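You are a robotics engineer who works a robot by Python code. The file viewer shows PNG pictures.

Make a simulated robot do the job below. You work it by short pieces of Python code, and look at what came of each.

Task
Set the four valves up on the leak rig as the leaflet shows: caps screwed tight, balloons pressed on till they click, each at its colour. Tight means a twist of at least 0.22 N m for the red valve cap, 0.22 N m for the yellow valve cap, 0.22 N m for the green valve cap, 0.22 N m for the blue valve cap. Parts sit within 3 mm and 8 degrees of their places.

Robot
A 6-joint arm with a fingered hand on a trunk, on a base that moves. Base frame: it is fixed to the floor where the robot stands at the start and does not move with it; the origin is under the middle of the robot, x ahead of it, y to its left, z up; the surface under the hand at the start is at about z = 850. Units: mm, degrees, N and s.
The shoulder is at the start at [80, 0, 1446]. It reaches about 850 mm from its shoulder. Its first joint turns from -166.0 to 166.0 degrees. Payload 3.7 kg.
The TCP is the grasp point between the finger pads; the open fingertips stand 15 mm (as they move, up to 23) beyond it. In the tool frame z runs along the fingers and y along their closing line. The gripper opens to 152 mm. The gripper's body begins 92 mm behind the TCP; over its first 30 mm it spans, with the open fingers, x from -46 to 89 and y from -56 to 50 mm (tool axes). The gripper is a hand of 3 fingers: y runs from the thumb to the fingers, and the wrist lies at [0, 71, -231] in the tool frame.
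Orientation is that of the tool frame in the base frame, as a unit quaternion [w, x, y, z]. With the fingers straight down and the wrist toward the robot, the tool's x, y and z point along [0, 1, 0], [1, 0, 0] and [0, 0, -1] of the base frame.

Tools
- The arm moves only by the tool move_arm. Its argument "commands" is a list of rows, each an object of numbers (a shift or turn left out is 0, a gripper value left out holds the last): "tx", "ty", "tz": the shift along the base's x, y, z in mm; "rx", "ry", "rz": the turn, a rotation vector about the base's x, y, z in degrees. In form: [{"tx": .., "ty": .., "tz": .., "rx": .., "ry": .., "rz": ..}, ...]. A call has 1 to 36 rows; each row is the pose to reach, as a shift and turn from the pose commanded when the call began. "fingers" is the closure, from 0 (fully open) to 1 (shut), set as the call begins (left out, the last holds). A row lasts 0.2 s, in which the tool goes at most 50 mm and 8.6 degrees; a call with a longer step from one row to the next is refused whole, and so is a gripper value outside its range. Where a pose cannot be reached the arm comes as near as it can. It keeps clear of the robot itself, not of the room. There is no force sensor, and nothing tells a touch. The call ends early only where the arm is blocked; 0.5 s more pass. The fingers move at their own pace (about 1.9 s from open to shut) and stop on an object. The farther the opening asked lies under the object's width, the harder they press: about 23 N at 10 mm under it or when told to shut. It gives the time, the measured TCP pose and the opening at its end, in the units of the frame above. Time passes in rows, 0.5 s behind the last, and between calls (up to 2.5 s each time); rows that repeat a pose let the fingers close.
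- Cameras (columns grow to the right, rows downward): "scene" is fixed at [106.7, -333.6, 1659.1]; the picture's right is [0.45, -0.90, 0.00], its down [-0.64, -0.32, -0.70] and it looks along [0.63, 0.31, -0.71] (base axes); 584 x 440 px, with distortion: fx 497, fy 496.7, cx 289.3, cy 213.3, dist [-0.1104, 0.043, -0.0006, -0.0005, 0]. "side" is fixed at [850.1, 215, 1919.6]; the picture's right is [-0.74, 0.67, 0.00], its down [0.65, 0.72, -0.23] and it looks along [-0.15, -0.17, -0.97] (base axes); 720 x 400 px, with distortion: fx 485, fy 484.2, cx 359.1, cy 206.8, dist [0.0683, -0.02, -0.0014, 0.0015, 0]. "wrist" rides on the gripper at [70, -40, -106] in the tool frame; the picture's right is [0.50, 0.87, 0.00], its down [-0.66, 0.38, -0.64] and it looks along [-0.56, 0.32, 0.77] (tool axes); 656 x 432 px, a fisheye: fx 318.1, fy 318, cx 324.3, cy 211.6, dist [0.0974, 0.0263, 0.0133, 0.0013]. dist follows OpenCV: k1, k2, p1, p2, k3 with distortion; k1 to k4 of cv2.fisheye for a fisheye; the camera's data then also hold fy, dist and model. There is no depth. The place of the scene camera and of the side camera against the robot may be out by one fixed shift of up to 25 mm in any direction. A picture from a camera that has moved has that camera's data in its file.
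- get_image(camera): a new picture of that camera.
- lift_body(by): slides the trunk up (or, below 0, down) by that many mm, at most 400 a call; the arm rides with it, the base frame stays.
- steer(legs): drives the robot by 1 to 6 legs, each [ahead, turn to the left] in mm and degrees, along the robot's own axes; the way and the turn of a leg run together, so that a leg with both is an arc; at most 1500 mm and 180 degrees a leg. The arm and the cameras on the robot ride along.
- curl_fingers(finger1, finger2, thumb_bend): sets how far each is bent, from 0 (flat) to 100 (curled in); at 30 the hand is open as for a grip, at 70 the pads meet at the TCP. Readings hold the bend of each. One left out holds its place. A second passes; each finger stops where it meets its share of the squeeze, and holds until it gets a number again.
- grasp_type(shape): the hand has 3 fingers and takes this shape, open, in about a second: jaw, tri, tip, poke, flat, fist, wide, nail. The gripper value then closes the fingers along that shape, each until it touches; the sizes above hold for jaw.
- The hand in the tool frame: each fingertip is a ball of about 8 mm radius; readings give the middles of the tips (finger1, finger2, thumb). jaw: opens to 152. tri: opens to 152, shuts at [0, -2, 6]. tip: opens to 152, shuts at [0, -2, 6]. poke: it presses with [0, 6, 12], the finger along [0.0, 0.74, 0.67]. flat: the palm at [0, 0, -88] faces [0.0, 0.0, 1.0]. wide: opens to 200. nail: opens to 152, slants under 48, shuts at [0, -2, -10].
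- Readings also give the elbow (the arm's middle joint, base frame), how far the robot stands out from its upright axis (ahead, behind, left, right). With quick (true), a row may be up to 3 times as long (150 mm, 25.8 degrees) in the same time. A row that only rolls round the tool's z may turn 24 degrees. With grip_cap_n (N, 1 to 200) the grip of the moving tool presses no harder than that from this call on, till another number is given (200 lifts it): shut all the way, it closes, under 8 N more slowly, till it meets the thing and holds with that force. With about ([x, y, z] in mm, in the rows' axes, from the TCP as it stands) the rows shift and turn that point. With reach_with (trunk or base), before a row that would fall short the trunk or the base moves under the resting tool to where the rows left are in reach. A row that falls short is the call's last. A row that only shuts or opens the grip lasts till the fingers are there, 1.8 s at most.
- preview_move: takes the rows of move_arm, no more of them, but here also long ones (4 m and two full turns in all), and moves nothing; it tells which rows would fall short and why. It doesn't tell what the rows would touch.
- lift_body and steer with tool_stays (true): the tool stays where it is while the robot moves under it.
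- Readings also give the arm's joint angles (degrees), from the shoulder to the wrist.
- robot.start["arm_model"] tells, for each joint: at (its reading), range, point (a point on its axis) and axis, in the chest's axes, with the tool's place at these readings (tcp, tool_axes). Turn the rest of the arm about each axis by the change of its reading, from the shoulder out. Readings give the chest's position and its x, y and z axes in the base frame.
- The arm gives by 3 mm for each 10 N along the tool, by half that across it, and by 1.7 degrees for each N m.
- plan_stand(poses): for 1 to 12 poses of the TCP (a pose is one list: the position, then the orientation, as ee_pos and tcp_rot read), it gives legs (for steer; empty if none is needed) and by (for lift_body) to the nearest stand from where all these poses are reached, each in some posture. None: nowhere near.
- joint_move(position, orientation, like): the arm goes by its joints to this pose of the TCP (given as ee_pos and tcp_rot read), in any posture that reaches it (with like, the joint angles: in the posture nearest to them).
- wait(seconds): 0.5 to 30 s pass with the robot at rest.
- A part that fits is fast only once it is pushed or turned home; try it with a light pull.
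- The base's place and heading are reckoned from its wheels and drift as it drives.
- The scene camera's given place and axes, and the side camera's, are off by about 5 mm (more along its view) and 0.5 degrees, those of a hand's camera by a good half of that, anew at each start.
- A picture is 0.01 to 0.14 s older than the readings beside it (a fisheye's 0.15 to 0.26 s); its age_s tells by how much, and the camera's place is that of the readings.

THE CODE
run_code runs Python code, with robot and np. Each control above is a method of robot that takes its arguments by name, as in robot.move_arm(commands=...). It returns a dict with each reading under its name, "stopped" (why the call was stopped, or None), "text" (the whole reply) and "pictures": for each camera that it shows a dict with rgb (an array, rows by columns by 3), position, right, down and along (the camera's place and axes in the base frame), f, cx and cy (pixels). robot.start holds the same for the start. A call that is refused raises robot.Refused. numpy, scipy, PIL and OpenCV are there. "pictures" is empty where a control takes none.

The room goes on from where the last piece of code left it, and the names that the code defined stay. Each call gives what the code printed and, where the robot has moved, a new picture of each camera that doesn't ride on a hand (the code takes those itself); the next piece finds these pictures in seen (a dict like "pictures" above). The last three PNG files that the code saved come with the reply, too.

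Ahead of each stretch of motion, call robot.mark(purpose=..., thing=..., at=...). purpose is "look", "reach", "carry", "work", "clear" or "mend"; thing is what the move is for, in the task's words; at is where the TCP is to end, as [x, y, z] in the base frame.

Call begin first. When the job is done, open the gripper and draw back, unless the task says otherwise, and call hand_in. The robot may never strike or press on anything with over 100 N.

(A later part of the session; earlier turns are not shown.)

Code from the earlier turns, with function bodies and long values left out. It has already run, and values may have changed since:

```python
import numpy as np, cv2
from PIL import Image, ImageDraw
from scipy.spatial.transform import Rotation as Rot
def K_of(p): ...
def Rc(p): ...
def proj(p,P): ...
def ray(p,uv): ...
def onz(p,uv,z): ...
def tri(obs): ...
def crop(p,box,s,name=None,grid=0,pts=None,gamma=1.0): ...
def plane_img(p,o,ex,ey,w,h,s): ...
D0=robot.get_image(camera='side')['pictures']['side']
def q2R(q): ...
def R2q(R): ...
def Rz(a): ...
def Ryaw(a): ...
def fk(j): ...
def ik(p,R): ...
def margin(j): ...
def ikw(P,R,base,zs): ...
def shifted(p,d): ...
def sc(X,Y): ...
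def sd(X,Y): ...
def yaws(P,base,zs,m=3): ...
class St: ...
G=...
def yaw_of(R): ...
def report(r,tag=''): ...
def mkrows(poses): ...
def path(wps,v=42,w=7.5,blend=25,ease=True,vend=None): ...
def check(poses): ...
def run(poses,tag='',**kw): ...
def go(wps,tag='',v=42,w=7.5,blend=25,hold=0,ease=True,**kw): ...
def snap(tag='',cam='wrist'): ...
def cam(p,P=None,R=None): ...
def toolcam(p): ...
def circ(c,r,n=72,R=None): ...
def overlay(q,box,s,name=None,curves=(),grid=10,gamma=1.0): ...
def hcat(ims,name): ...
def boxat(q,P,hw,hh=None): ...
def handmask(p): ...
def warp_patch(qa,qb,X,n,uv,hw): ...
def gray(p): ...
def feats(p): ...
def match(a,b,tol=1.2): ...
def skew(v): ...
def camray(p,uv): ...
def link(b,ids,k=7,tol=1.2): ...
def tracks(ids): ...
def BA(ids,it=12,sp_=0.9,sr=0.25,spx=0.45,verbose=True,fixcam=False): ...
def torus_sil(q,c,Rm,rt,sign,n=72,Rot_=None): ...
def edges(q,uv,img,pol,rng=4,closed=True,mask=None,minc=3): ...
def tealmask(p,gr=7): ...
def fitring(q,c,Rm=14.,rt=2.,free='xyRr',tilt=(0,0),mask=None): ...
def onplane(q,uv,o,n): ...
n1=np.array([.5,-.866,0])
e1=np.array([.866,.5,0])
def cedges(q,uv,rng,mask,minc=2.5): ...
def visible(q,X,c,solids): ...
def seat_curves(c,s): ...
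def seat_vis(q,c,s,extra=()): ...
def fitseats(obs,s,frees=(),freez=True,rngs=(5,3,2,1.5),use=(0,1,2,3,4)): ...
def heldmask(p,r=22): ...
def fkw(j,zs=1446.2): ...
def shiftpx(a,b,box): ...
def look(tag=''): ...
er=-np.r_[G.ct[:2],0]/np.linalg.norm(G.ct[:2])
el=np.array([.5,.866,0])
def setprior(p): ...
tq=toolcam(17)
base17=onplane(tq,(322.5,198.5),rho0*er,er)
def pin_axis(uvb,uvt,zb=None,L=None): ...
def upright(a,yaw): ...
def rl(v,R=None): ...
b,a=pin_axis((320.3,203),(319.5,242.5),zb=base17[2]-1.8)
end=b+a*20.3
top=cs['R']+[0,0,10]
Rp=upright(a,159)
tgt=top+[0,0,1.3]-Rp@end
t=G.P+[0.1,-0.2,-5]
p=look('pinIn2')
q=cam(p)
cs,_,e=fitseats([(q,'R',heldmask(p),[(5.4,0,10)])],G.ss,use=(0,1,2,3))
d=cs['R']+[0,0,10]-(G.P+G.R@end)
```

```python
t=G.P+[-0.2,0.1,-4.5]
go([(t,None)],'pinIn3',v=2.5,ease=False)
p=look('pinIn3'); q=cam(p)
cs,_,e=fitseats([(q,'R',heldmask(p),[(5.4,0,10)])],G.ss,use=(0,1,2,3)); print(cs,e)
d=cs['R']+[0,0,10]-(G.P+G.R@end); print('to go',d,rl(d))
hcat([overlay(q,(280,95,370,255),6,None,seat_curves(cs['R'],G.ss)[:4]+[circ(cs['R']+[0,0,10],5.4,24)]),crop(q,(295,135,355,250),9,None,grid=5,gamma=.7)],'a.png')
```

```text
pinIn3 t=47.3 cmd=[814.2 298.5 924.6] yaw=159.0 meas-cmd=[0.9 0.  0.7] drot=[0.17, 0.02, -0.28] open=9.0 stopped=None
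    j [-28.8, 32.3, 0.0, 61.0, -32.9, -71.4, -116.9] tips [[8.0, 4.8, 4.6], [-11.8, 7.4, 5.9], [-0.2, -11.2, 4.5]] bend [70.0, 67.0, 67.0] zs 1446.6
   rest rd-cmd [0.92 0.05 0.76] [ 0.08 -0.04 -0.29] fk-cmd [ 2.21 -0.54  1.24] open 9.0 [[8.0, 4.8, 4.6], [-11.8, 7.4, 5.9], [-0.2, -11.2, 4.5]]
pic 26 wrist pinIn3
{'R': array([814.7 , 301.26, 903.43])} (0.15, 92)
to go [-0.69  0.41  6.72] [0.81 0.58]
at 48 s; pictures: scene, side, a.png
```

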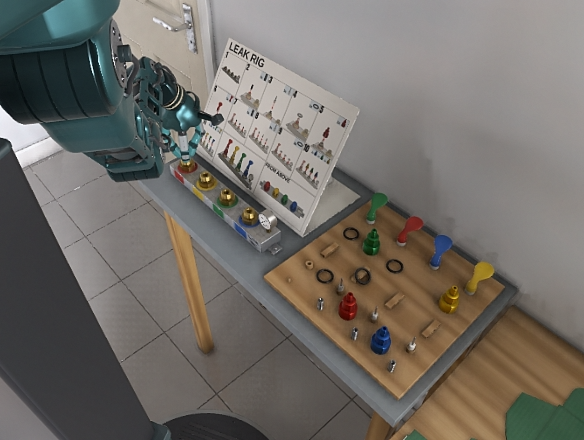

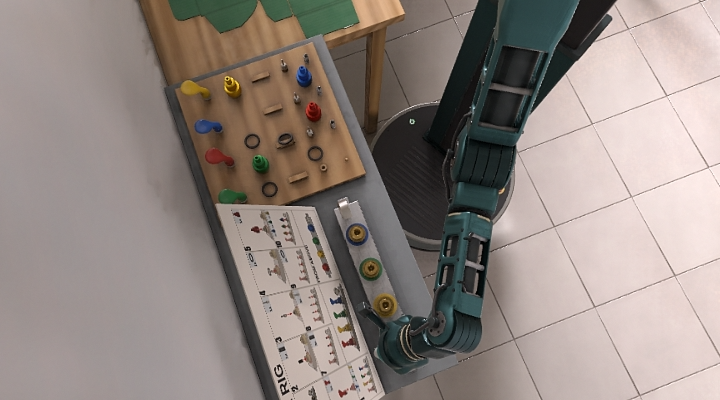

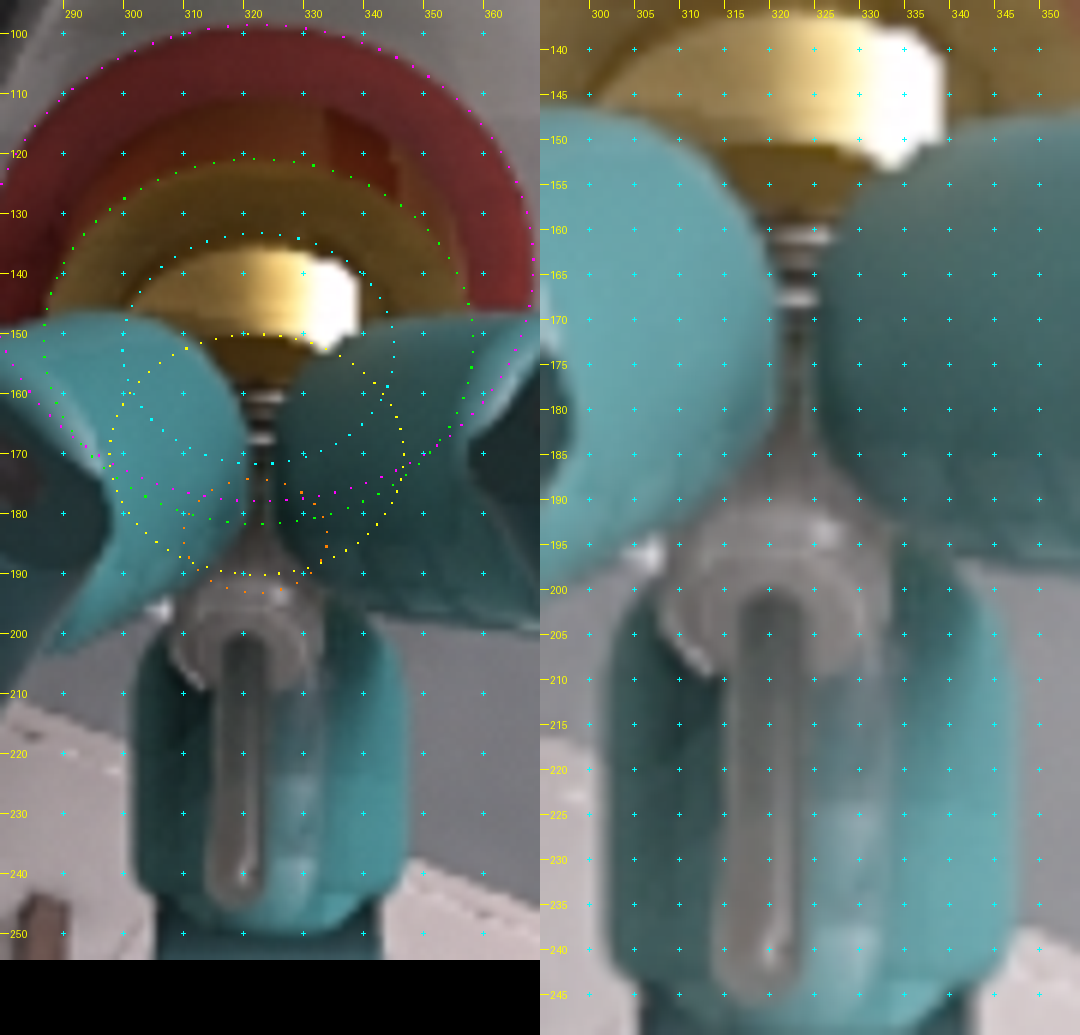

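```python
robot.mark(purpose='clear',thing='pin in the red valve',at=[808,280,975])
run([(G.P,G.R)],'relP1',fingers=0.78)
go([((G.P[0],G.P[1],965),159),((810,283,978),158)],'upR',v=35,blend=8)
p=look('upR pin'); q=cam(p)
cs,_,e=fitseats([(q,'R',tealmask(p),[(5.6,0,22),(2,22,44)])],G.ss,use=(0,1,2,3)); print(cs,e); c=cs['R']
overlay(q,boxat(q,c+[0,0,5],50,60),8,'a.png',[circ(c,11.6,40),circ(c+[0,0,10],5.6,24),circ(c+[0,0,22.3],1.8,12),circ(c+[0,0,44.3],1.8,12)])
crop(p,(0,0,656,432),2,'b.png',grid=20)
```

```text
relP1 t=49.4 cmd=[814.2 298.5 924.6] yaw=159.0 meas-cmd=[0.9 0.1 0.5] drot=[0.08, -0.04, -0.29] open=32.6 stopped=None
    j [-28.8, 32.3, 0.0, 61.0, -32.8, -71.4, -116.9] tips [[20.9, 12.6, 6.1], [-20.4, 12.0, 5.7], [0.1, -25.1, 6.2]] bend [62.0, 61.0, 62.0] zs 1446.6
upR t=50.6 cmd=[810. 283. 978.] yaw=158.0 meas-cmd=[ 2.  -2.  -0.3] drot=[-0.03, 0.25, 0.24] open=32.1 stopped=None
    j [-28.6, 31.5, 0.0, 73.9, -33.2, -82.9, -124.6] tips [[20.9, 12.6, 6.1], [-20.4, 12.0, 5.7], [0.8, -25.3, 7.3]] bend [61.0, 61.0, 62.0] zs 1446.6
   rest rd-cmd [ 2.2 -1.8 -0.2] [-0.03  0.25  0.4 ] fk-cmd [ 2.84 -0.62  1.33] open 32.1 [[20.9, 12.6, 6.1], [-20.4, 12.0, 5.7], [0.8, -25.3, 7.3]]
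pic 27 wrist upR pin
{'R': array([814.9 , 301.95, 903.04])} (0.18, 157)
at 51 s; pictures: scene, side, a.png, b.png
```

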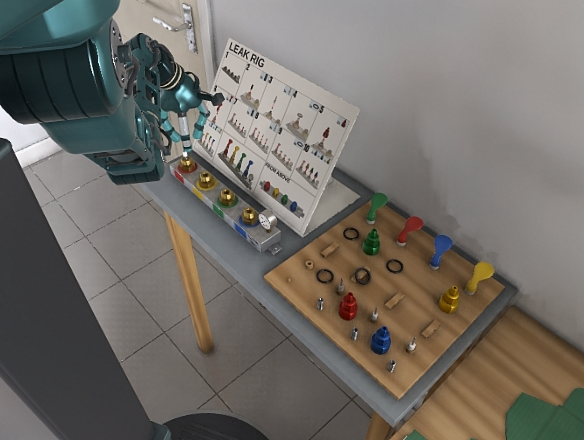

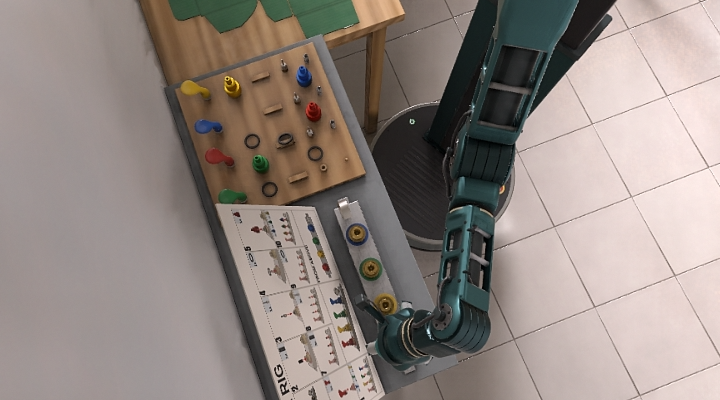

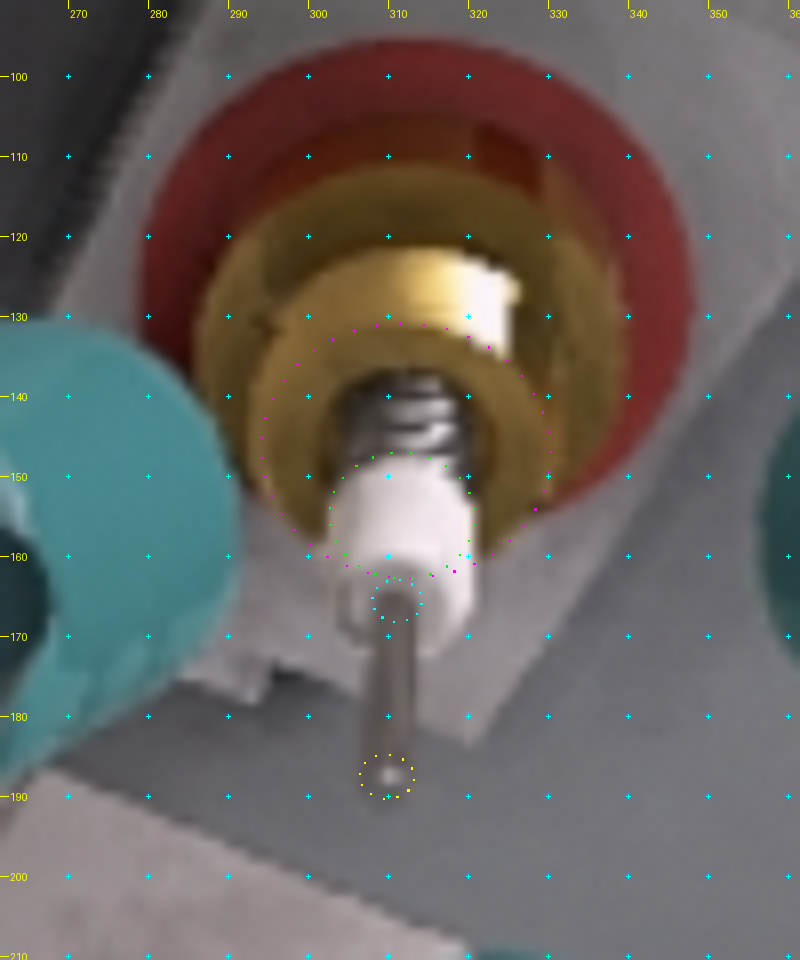

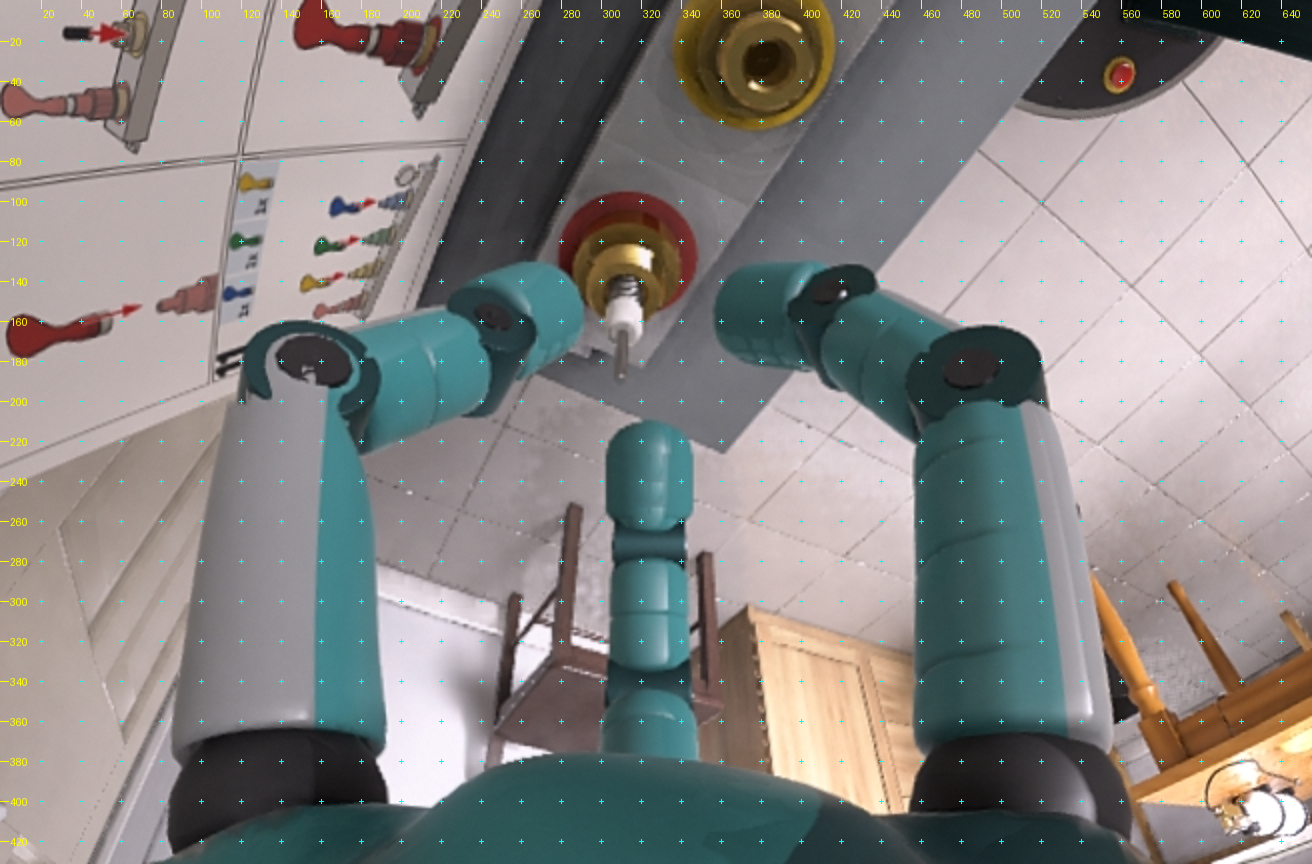

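```python
cs,_,e=fitseats([(cam(27),'Y',tealmask(G.pics[27]),())],G.ss); print(cs,e)
G.seat['R']=np.array([815.3,301.2,903.3])
robot.mark(purpose='reach',thing='O-ring for the red valve',at=[675,-127.3,870])
go([((700,-40,975),122),((675,-127.3,950),105)],'overRingC',v=46,blend=40)
r=robot.grasp_type(shape='nail'); report(r,'nail'); print(r['text'])
p=look('nail open'); crop(p,(0,0,656,432),2,'b.png',grid=20)
```

```text
{'Y': array([785.45, 225.88, 903.19])} (0.24, 185)
overRingC t=54.0 cmd=[ 675.  -127.3  950. ] yaw=105.0 meas-cmd=[ 1.5 -2.4  1.6] drot=[0.1, 0.13, 0.06] open=32.1 stopped=None
    j [25.0, 3.0, 0.0, 111.4, -32.8, -90.2, -129.9] tips [[20.9, 12.6, 6.1], [-20.4, 12.0, 5.7], [0.8, -25.3, 7.3]] bend [61.0, 61.0, 62.0] zs 1446.6
nail t=54.9 cmd=[ 675.  -127.3  950. ] yaw=105.0 meas-cmd=[ 1.8 -2.3  1.3] drot=[-0.01, 0.11, 0.17] open=143.1 stopped=None
    j [24.9, 3.0, 0.0, 111.4, -32.9, -90.2, -129.8] tips [[71.9, 40.7, 7.7], [-71.2, 41.6, 6.6], [0.6, -83.0, 7.5]] bend [31.0, 31.0, 33.0] zs 1446.6
t: 54.9
ee_pos: [676.8, -129.6, 951.3]
tcp_rot: [-0.001, -0.132, 0.991, 0.0]
opening: 143.1
shape: nail
bend: [31.0, 31.0, 33.0]
fingertips: [[71.9, 40.7, 7.7], [-71.2, 41.6, 6.6], [0.6, -83.0, 7.5]]
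joint angles: [24.9, 3.0, 0.0, 111.4, -32.9, -90.2, -129.8]
elbow: [417.0, 14.3, 1105.8]
trunk travel left (down, up): [-806.0, 34.0]
robot x, y, heading: [290.6, 19.1, 7.6]
stands out: [445.0, 268.0, 304.0, 304.0]
chest position: [289.3, 19.4, 1446.6]
chest axes: [[0.9912, 0.1327, 0.0], [-0.1327, 0.9912, 0.0001], [0.0001, -0.0001, 1.0]]
   rest rd-cmd [ 1.9 -2.3  1.4] [-0.01  0.11  0.17] fk-cmd [ 3.91 -1.41  3.3 ] open 151.7 [[73.5, 42.0, 6.0], [-73.5, 41.7, 8.2], [0.4, -84.4, 6.0]]
pic 28 wrist nail open
at 55 s; pictures: scene, side, b.png
```

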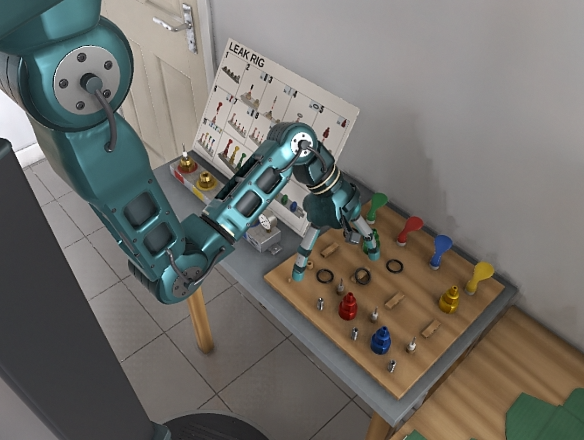

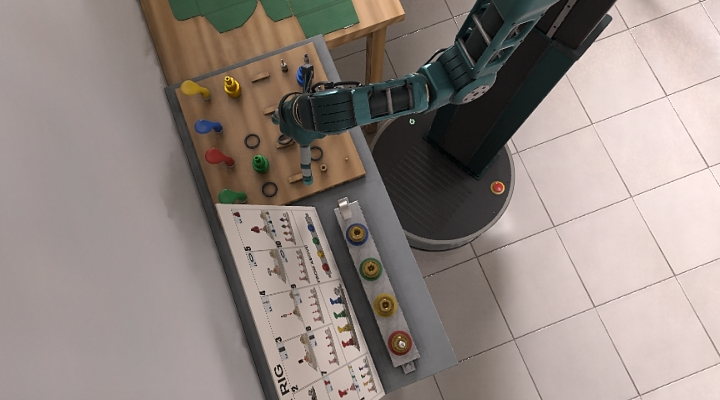

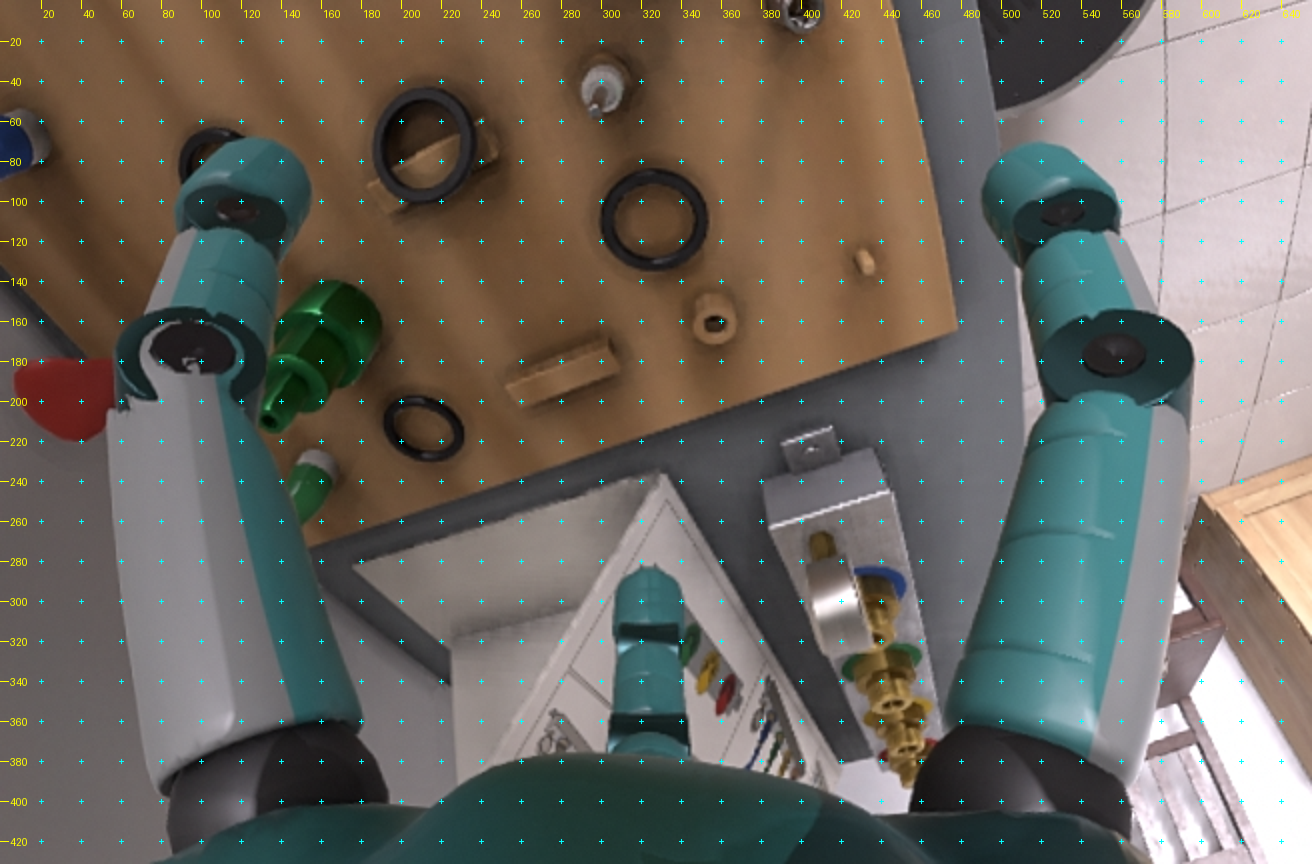

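```python
q=cam(28)
x,e,n=fitring(q,onz(q,(326.5,109),859.5),15.4,2.42,free='xyzr'); print('C',x,e)
xa,e,n=fitring(q,onz(q,(211,213),859.5),15.4,2.42,free='xyzr'); print('A',xa,e)
print('P2 top',onz(q,(297,56),904.5),'capG top',onz(q,(134,211),917),'S2',onz(q,(401,6),883))
go([((x[0],x[1],895),105)],'ringC hover',v=10,fingers=0.70)
p=look('nail 0.7'); crop(p,(0,0,656,432),2,'b.png',grid=20,pts=proj(toolcam(p),np.array(G.last['fingertips'])))
```

```text
C [ 673.42 -126.39  858.65   15.4     2.42    0.      0.  ] 0.13879451546353616
A [ 804.68 -131.64  858.8    15.4     2.32    0.      0.  ] 0.12473284521682143
P2 top [ 651.01 -168.83  904.5 ] capG top [ 783.81 -185.13  917.  ] S2 [ 600.08 -148.27  883.  ]
ringC hover t=57.3 cmd=[ 673.4 -126.4  895. ] yaw=105.0 meas-cmd=[ 0.7 -1.   0.7] drot=[-0.03, 0.23, 0.17] open=54.5 stopped=None
    j [24.7, 0.7, 0.0, 101.5, -33.6, -80.0, -123.0] tips [[27.2, 15.5, -10.0], [-28.1, 16.6, -8.9], [0.6, -37.1, -2.7]] bend [62.0, 61.0, 45.0] zs 1446.6
   rest rd-cmd [ 0.68 -1.01  0.8 ] [-0.01  0.11  0.17] fk-cmd [ 2.6  -0.18  1.25] open 46.8 [[27.3, 15.4, -9.8], [-26.2, 14.9, -9.8], [-0.3, -32.1, -7.6]]
pic 29 wrist nail 0.7
at 58 s; pictures: scene, side, b.png
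```

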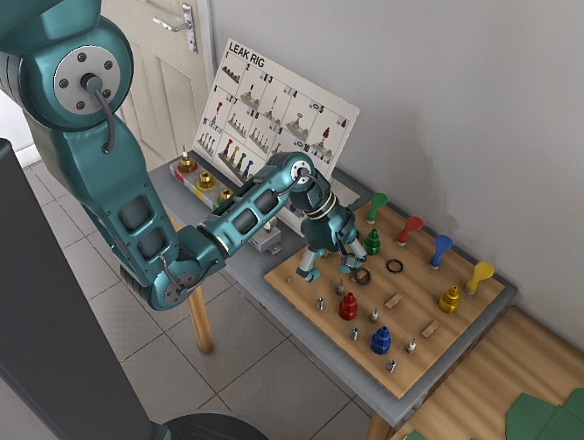

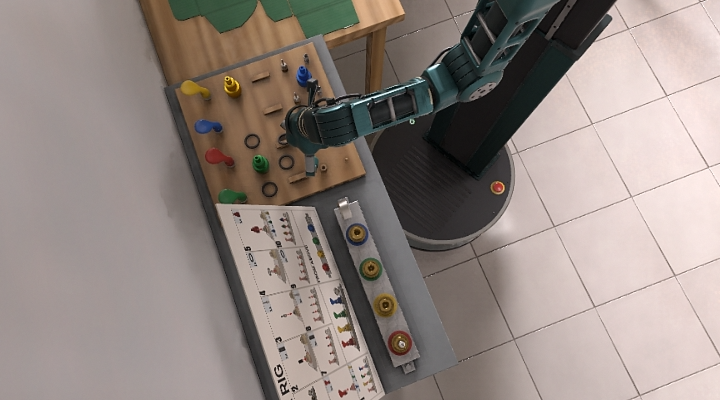

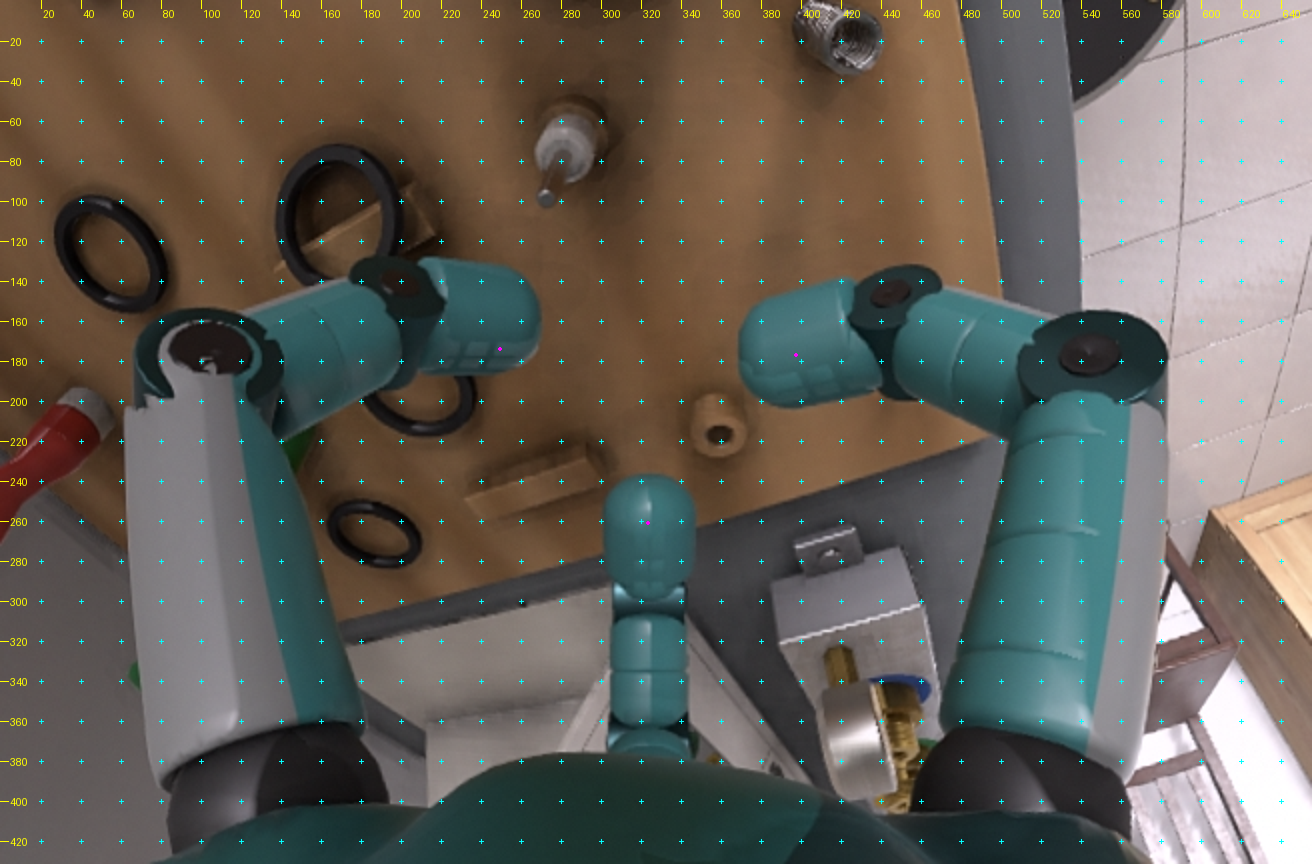

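```python
Sa=seen['scene']; Da=seen['side']
q=cam(29)
x,e,n=fitring(q,onz(q,(208,196),859.5),15.4,2.42,free='xy'); print('C',x,e,n)
xa,e,n=fitring(q,onz(q,(186,266),859.5),15.4,2.42,free='xyzr'); print('A',xa,e)
xb,e,n=fitring(q,onz(q,(54,126),859.5),15.4,2.42,free='xyzr'); print('B',xb,e)
p=look('nail 0.7 b'); D2=robot.get_image(camera='side')['pictures']['side']
print(np.abs(p['rgb'].astype(int)-G.pics[29]['rgb']).max(2)[180:220,170:240].max())
hcat([crop(D0,(235,110,335,205),5,grid=10),crop(Da,(235,110,335,205),5,grid=10),crop(D2,(235,110,335,205),5,grid=10)],'a.png')
crop(p,(110,60,400,300),4,'b.png',grid=20,pts=proj(toolcam(p),np.array(G.last['fingertips'])))
```

```text
C [ 738.54 -155.59  859.5    15.4     2.42    0.      0.  ] 0.1641554595192345 74
A [ 806.61 -132.56  860.9    15.4     2.37    0.      0.  ] 0.1281574182216576
B [ 762.67 -246.94  860.05   15.4     2.44    0.      0.  ] 0.11624959497807202
   rest rd-cmd [ 0.68 -1.01  0.8 ] [-0.01  0.11  0.17] fk-cmd [ 2.6  -0.18  1.25] open 46.5 [[27.3, 15.4, -9.8], [-26.2, 14.9, -9.8], [0.0, -31.5, -10.1]]
pic 30 wrist nail 0.7 b
73
at 58 s; pictures: scene, side, a.png, b.png
```

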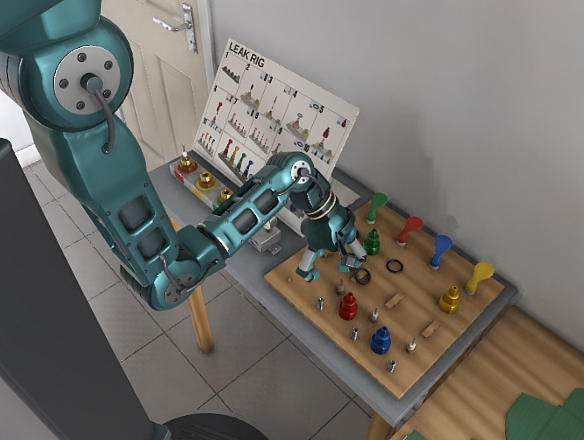

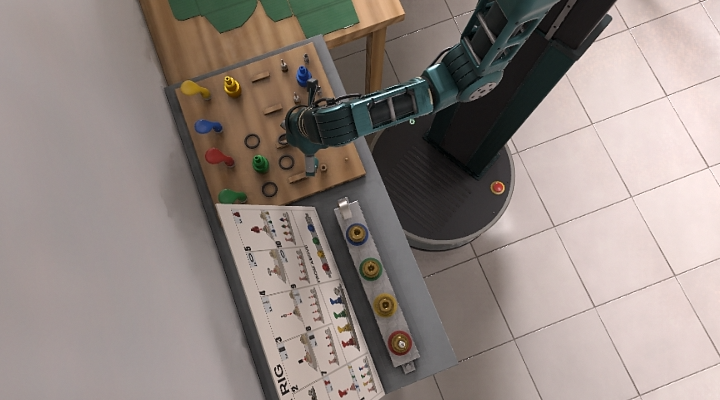

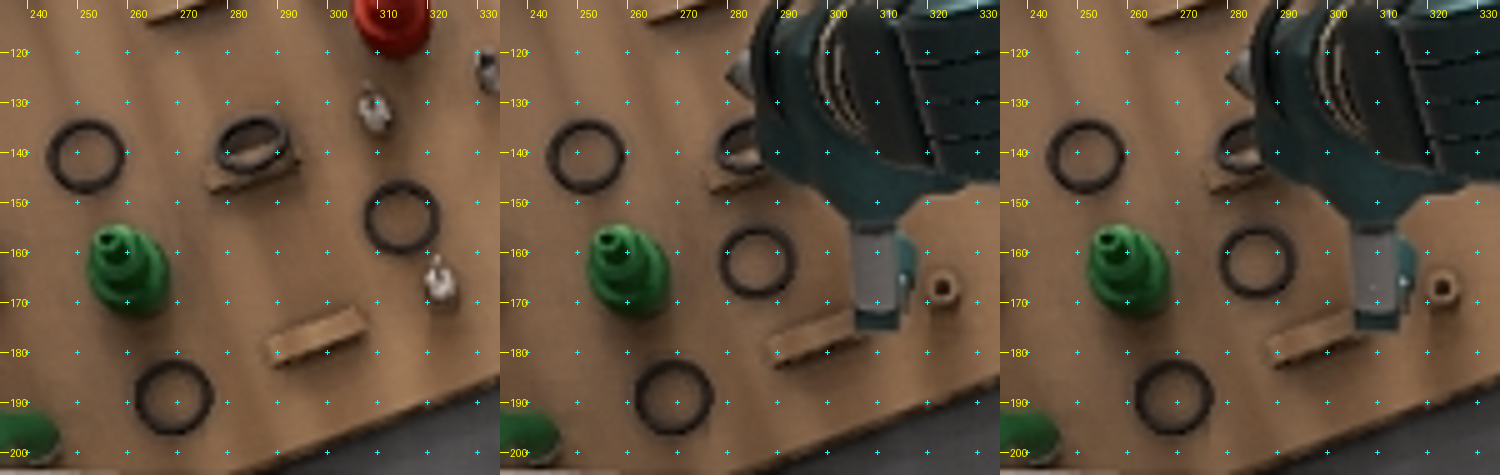

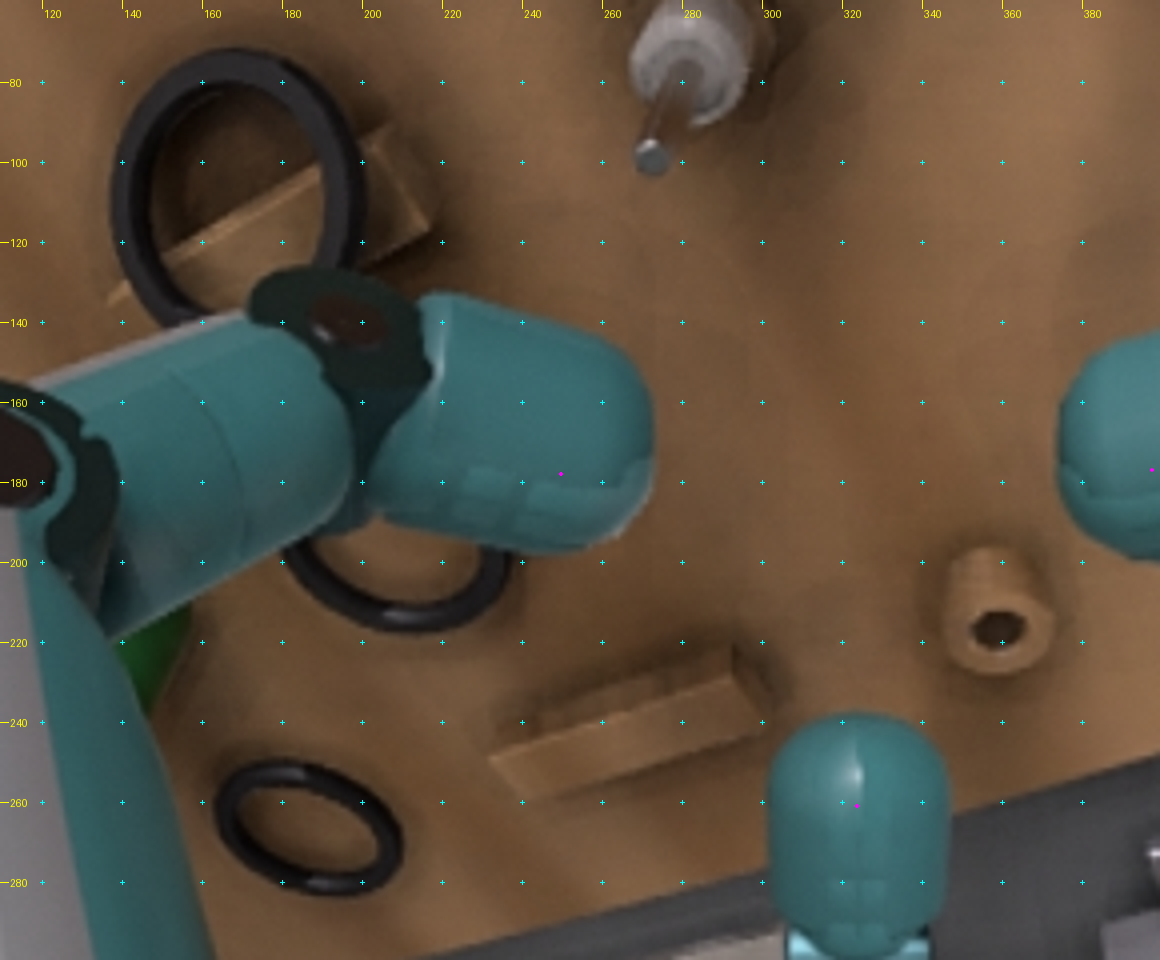

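```python
print('thumb joints',[np.round(onplane(tq,uv,[9,0,0],np.array([1.,0,0]))[1:],1) for uv in [(196.5,139.5),(102,175)]])
print('f1 joints',[(round(float(X@e1),1),round(float(X[2]),1)) for X in [onplane(tq,uv,9*n1,n1) for uv in [(445,145.5),(544,177)]]])
def ortho(q,c,z,hw,s,name=None,fing=(),marks=(),rad=(23,62)):
    o=np.array([c[0]+hw,c[1]+hw,z]); im=Image.fromarray(plane_img(q,o,[0,-1,0],[-1,0,0],2*hw,2*hw,s)); d=ImageDraw.Draw(im)
    f=lambda P:((o[1]-P[1])*s,(o[0]-P[0])*s)
    for x in range(int((c[0]-hw)//20+1)*20,int(c[0]+hw),20):
        d.text((2,f((x,0))[1]-5),str(x),fill=(255,255,0))
        for y in range(int((c[1]-hw)//20+1)*20,int(c[1]+hw),20):
            X,Y=f((x,y)); d.line([X-2,Y,X+2,Y],fill=(0,255,255)); d.line([X,Y-2,X,Y+2],fill=(0,255,255)); d.text((X-10,2),str(y),fill=(255,255,0))
    for P,yaw in fing:
        for a in (yaw+180,yaw+60,yaw-60):
            u=np.array([np.cos(np.radians(a)),np.sin(np.radians(a))]); w=np.array([-u[1],u[0]])
            d.polygon([f(np.array(P[:2])+u*r+w*t) for r,t in ((rad[0],-11),(rad[1],-11),(rad[1],11),(rad[0],11))],outline=(255,0,255))
    for P,r in marks:
        X,Y=f(P); d.ellipse([X-r*s,Y-r*s,X+r*s,Y+r*s],outline=(0,255,0))
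    if name: im.save(name)
    return im
rc=np.array([738.5,-155.6,859.5])
mk=[(rc,17.8),((785,-185.5),19),((785,-185.5),12),((652,-169),7),((762.7,-246.5),17.8),((806.5,-132),17.8)]
hcat([ortho(cam(28),rc,862,110,3.2,fing=[(rc,100)],marks=mk),ortho(shifted(D2,[-1,0,-16]),rc,862,110,3.2,fing=[(rc,100)],marks=mk)],'a.png')
```

```text
thumb joints [array([-53.6, -14.8]), array([-68.9, -46.6])]
f1 joints [(50.6, -16.5), (68.0, -47.0)]
at 58 s; pictures: a.png
```

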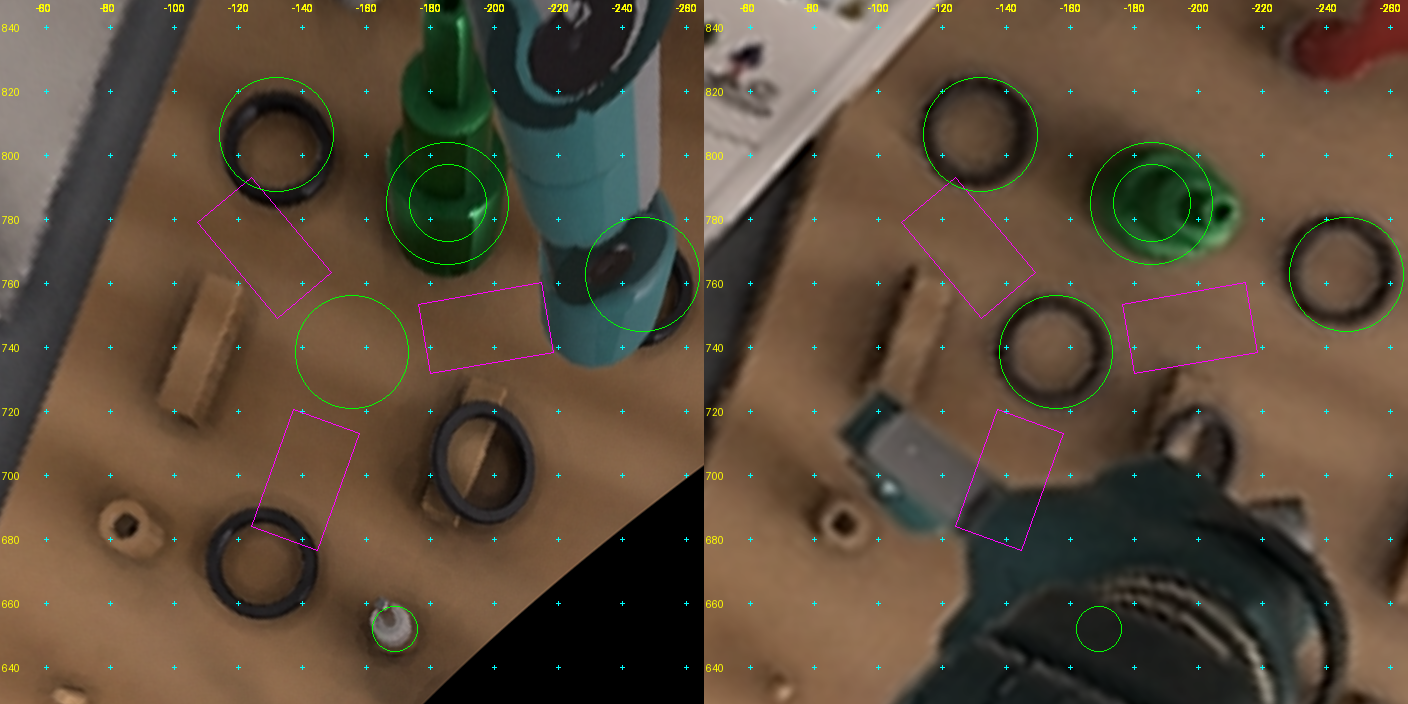

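```python
robot.mark(purpose='reach',thing='O-ring for the red valve',at=[738,-155.3,856])
go([((738,-155.3,893),101),((738,-155.3,864),101)],'ringC down',v=22,blend=8)
p=look('ringC low'); q=cam(p)
x,e,n=fitring(q,onz(q,proj(q,rc)[0],859.5),15.4,2.42,free='xyzr'); print('C',x,e,n,'in tool',(x[:3]-G.P)@G.R)
overlay(q,(180,90,470,320),4,'a.png',[torus_sil(q,x[:3],x[3],x[4],s) for s in (1,-1)],grid=20)
```

```text
ringC down t=60.0 cmd=[ 738.  -155.3  864. ] yaw=101.0 meas-cmd=[ 2.1 -1.2 -0.5] drot=[0.2, 0.36, 0.02] open=46.5 stopped=None
    j [25.7, 13.9, 0.0, 77.6, -35.9, -73.4, -114.3] tips [[27.4, 14.6, -9.9], [-26.2, 14.9, -9.8], [0.0, -31.5, -10.1]] bend [63.0, 63.0, 49.0] zs 1446.6
   rest rd-cmd [ 1.7 -1.  -0.2] [0.2  0.36 0.02] fk-cmd [ 2.71 -0.64  1.62] open 46.5 [[27.4, 14.6, -9.9], [-26.2, 14.9, -9.8], [0.0, -31.5, -10.1]]
pic 31 wrist ringC low
C [ 736.26 -155.61  861.27   15.4     2.36    0.      0.  ] 0.15398295634566103 144 in tool [1.77 0.03 2.73]
at 60 s; pictures: scene, side, a.png
```

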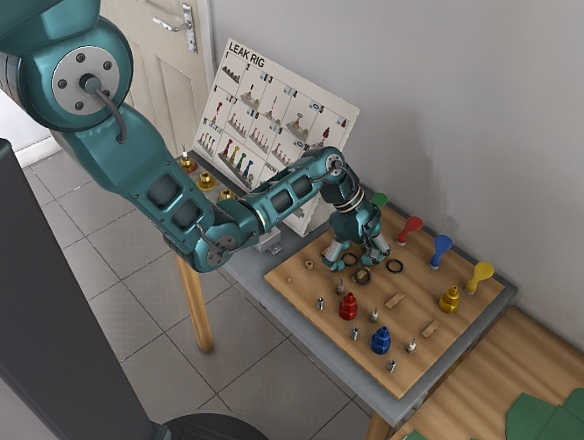

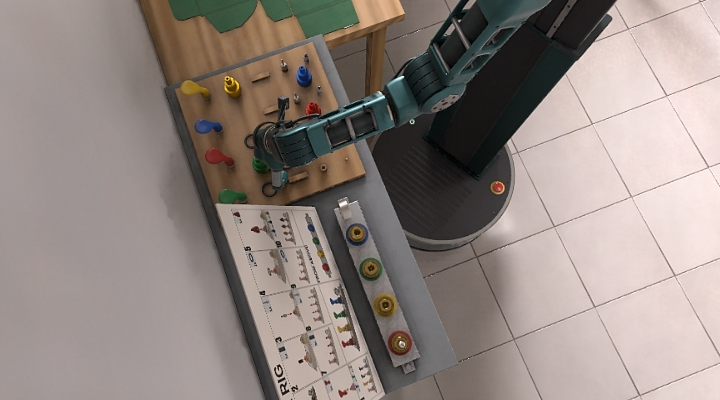

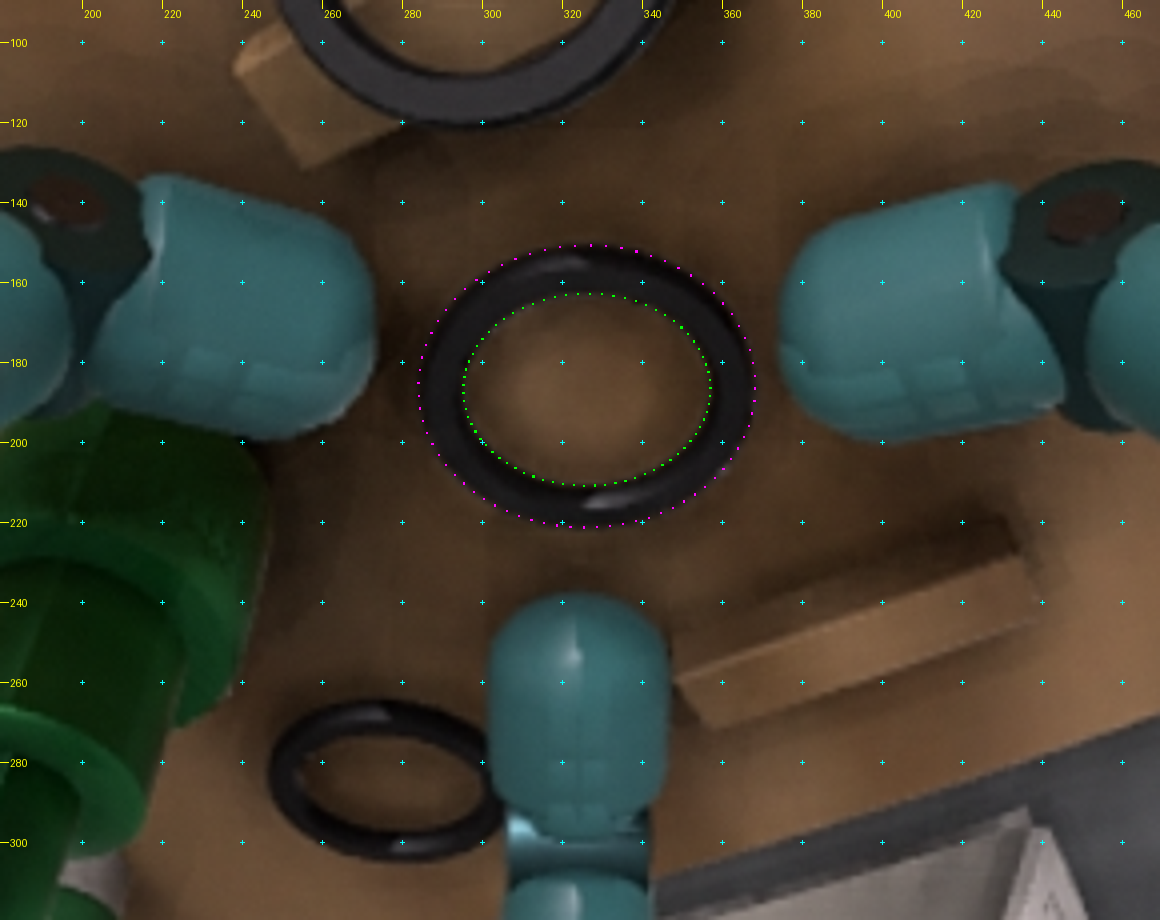

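```python
t=G.P+G.R@np.array([2.5,0,0]); t[2]=855.5
go([((t[0],t[1],860),None),(t,None)],'ringC touch',v=5,blend=0,ease=False)
p=look('ringC touch'); q=cam(p)
x,e,n=fitring(q,x[:3],15.4,2.42,free='xyzr'); print('C',x,e,n,'in tool',(x[:3]-G.P)@G.R)
overlay(q,(180,90,470,320),4,'a.png',[torus_sil(q,x[:3],x[3],x[4],s) for s in (1,-1)],grid=20)
```

```text
ringC touch t=61.3 cmd=[ 735.5 -155.8  855.5] yaw=101.0 meas-cmd=[ 0.9 -0.9  3.5] drot=[0.11, 0.01, 0.02] open=47.0 stopped=None
    j [26.0, 13.5, 0.0, 77.0, -35.9, -72.1, -113.7] tips [[27.4, 14.6, -10.6], [-27.0, 14.9, -11.2], [0.0, -31.5, -10.1]] bend [63.0, 63.0, 49.0] zs 1446.6
   rest rd-cmd [ 0.85 -1.32  3.6 ] [0.   0.   0.14] fk-cmd [ 3.79 -1.16  4.58] open 45.1 [[27.4, 14.6, -10.6], [-27.0, 14.8, -10.4], [0.0, -31.5, -10.1]]
pic 32 wrist ringC touch
C [ 736.13 -155.3   857.76   15.4     2.37    0.      0.  ] 0.2095215927183126 144 in tool [-0.67  0.35 -2.26]
at 62 s; pictures: scene, side, a.png
```

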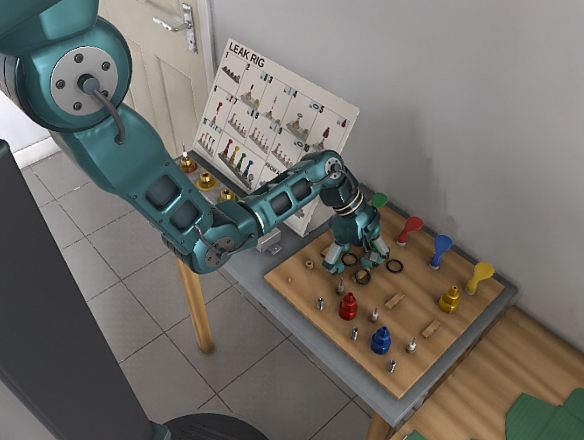

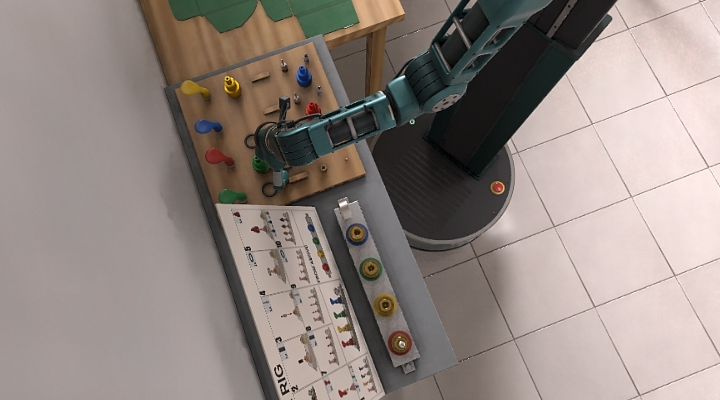

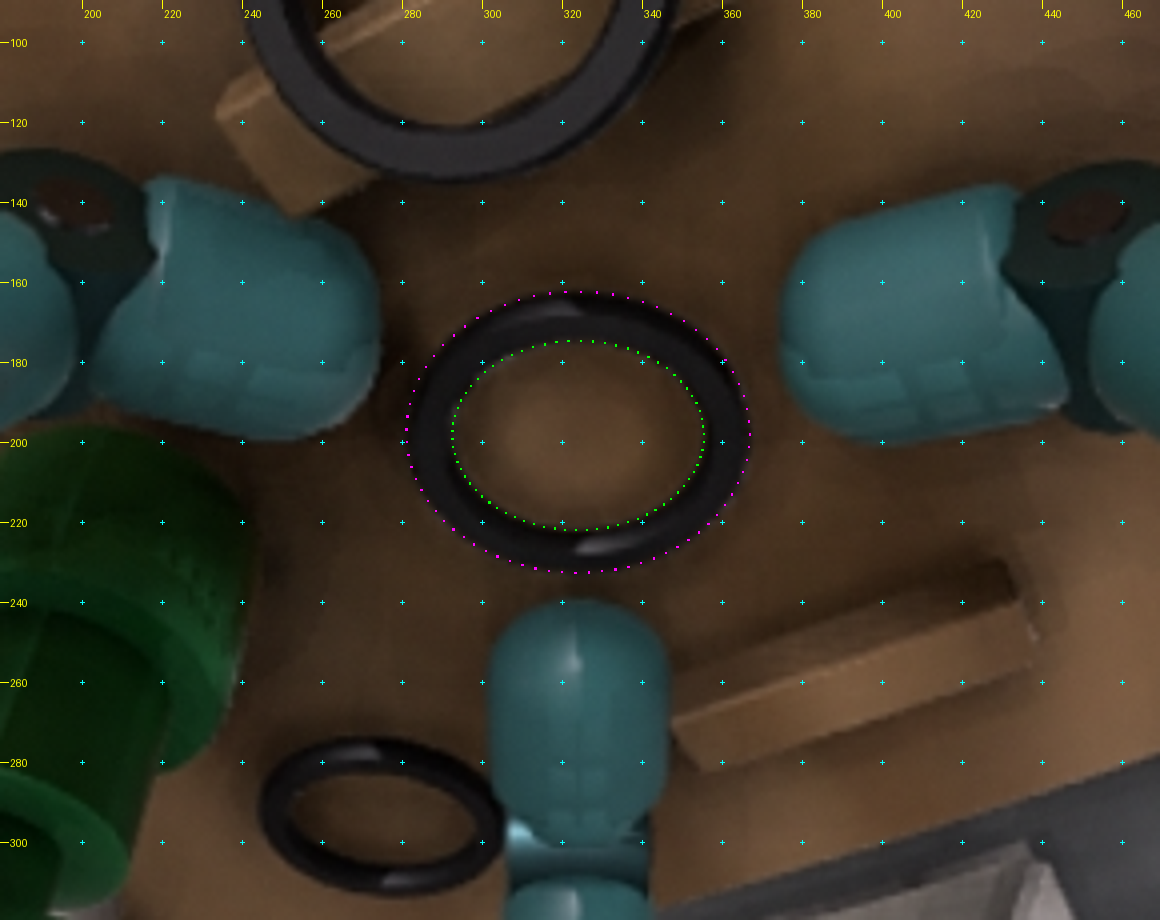

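```python
run([(G.P,G.R)],'ringC grip',fingers=1.0,grip_cap_n=5)
p=look('ringC grip'); q=cam(p)
x,e,n=fitring(q,x[:3],15.4,2.42,free='xyzab'); print('C',x,e,n,'in tool',(x[:3]-G.P)@G.R)
Q=Rot.from_rotvec(np.radians([x[5],x[6],0])).as_matrix()
overlay(q,(220,120,430,300),5,'a.png',[torus_sil(q,x[:3],x[3],x[4],s,72,Q) for s in (1,-1)],grid=20,gamma=.7)
```

```text
ringC grip t=62.5 cmd=[ 735.5 -155.8  855.5] yaw=101.0 meas-cmd=[ 1.8 -1.2  4.8] drot=[-0.01, 0.11, 0.02] open=36.3 stopped=None
    j [26.0, 13.5, 0.0, 77.0, -36.1, -72.1, -113.7] tips [[20.2, 12.0, -11.1], [-21.4, 11.9, -11.5], [0.0, -24.0, -10.3]] bend [67.0, 67.0, 54.0] zs 1447.2
   rest rd-cmd [ 1.65 -1.02  4.6 ] [-0.01  0.11  0.02] fk-cmd [ 3.03 -1.66  4.77] open 31.4 [[20.2, 11.5, -11.3], [-20.0, 11.0, -9.8], [0.1, -22.6, -11.2]]
pic 33 wrist ringC grip
C [ 735.97 -155.58  856.83   15.4     2.42    0.57   -0.04] 0.19082427984565128 105 in tool [-0.45  0.12 -1.33]
at 63 s; pictures: scene, side, a.png
```

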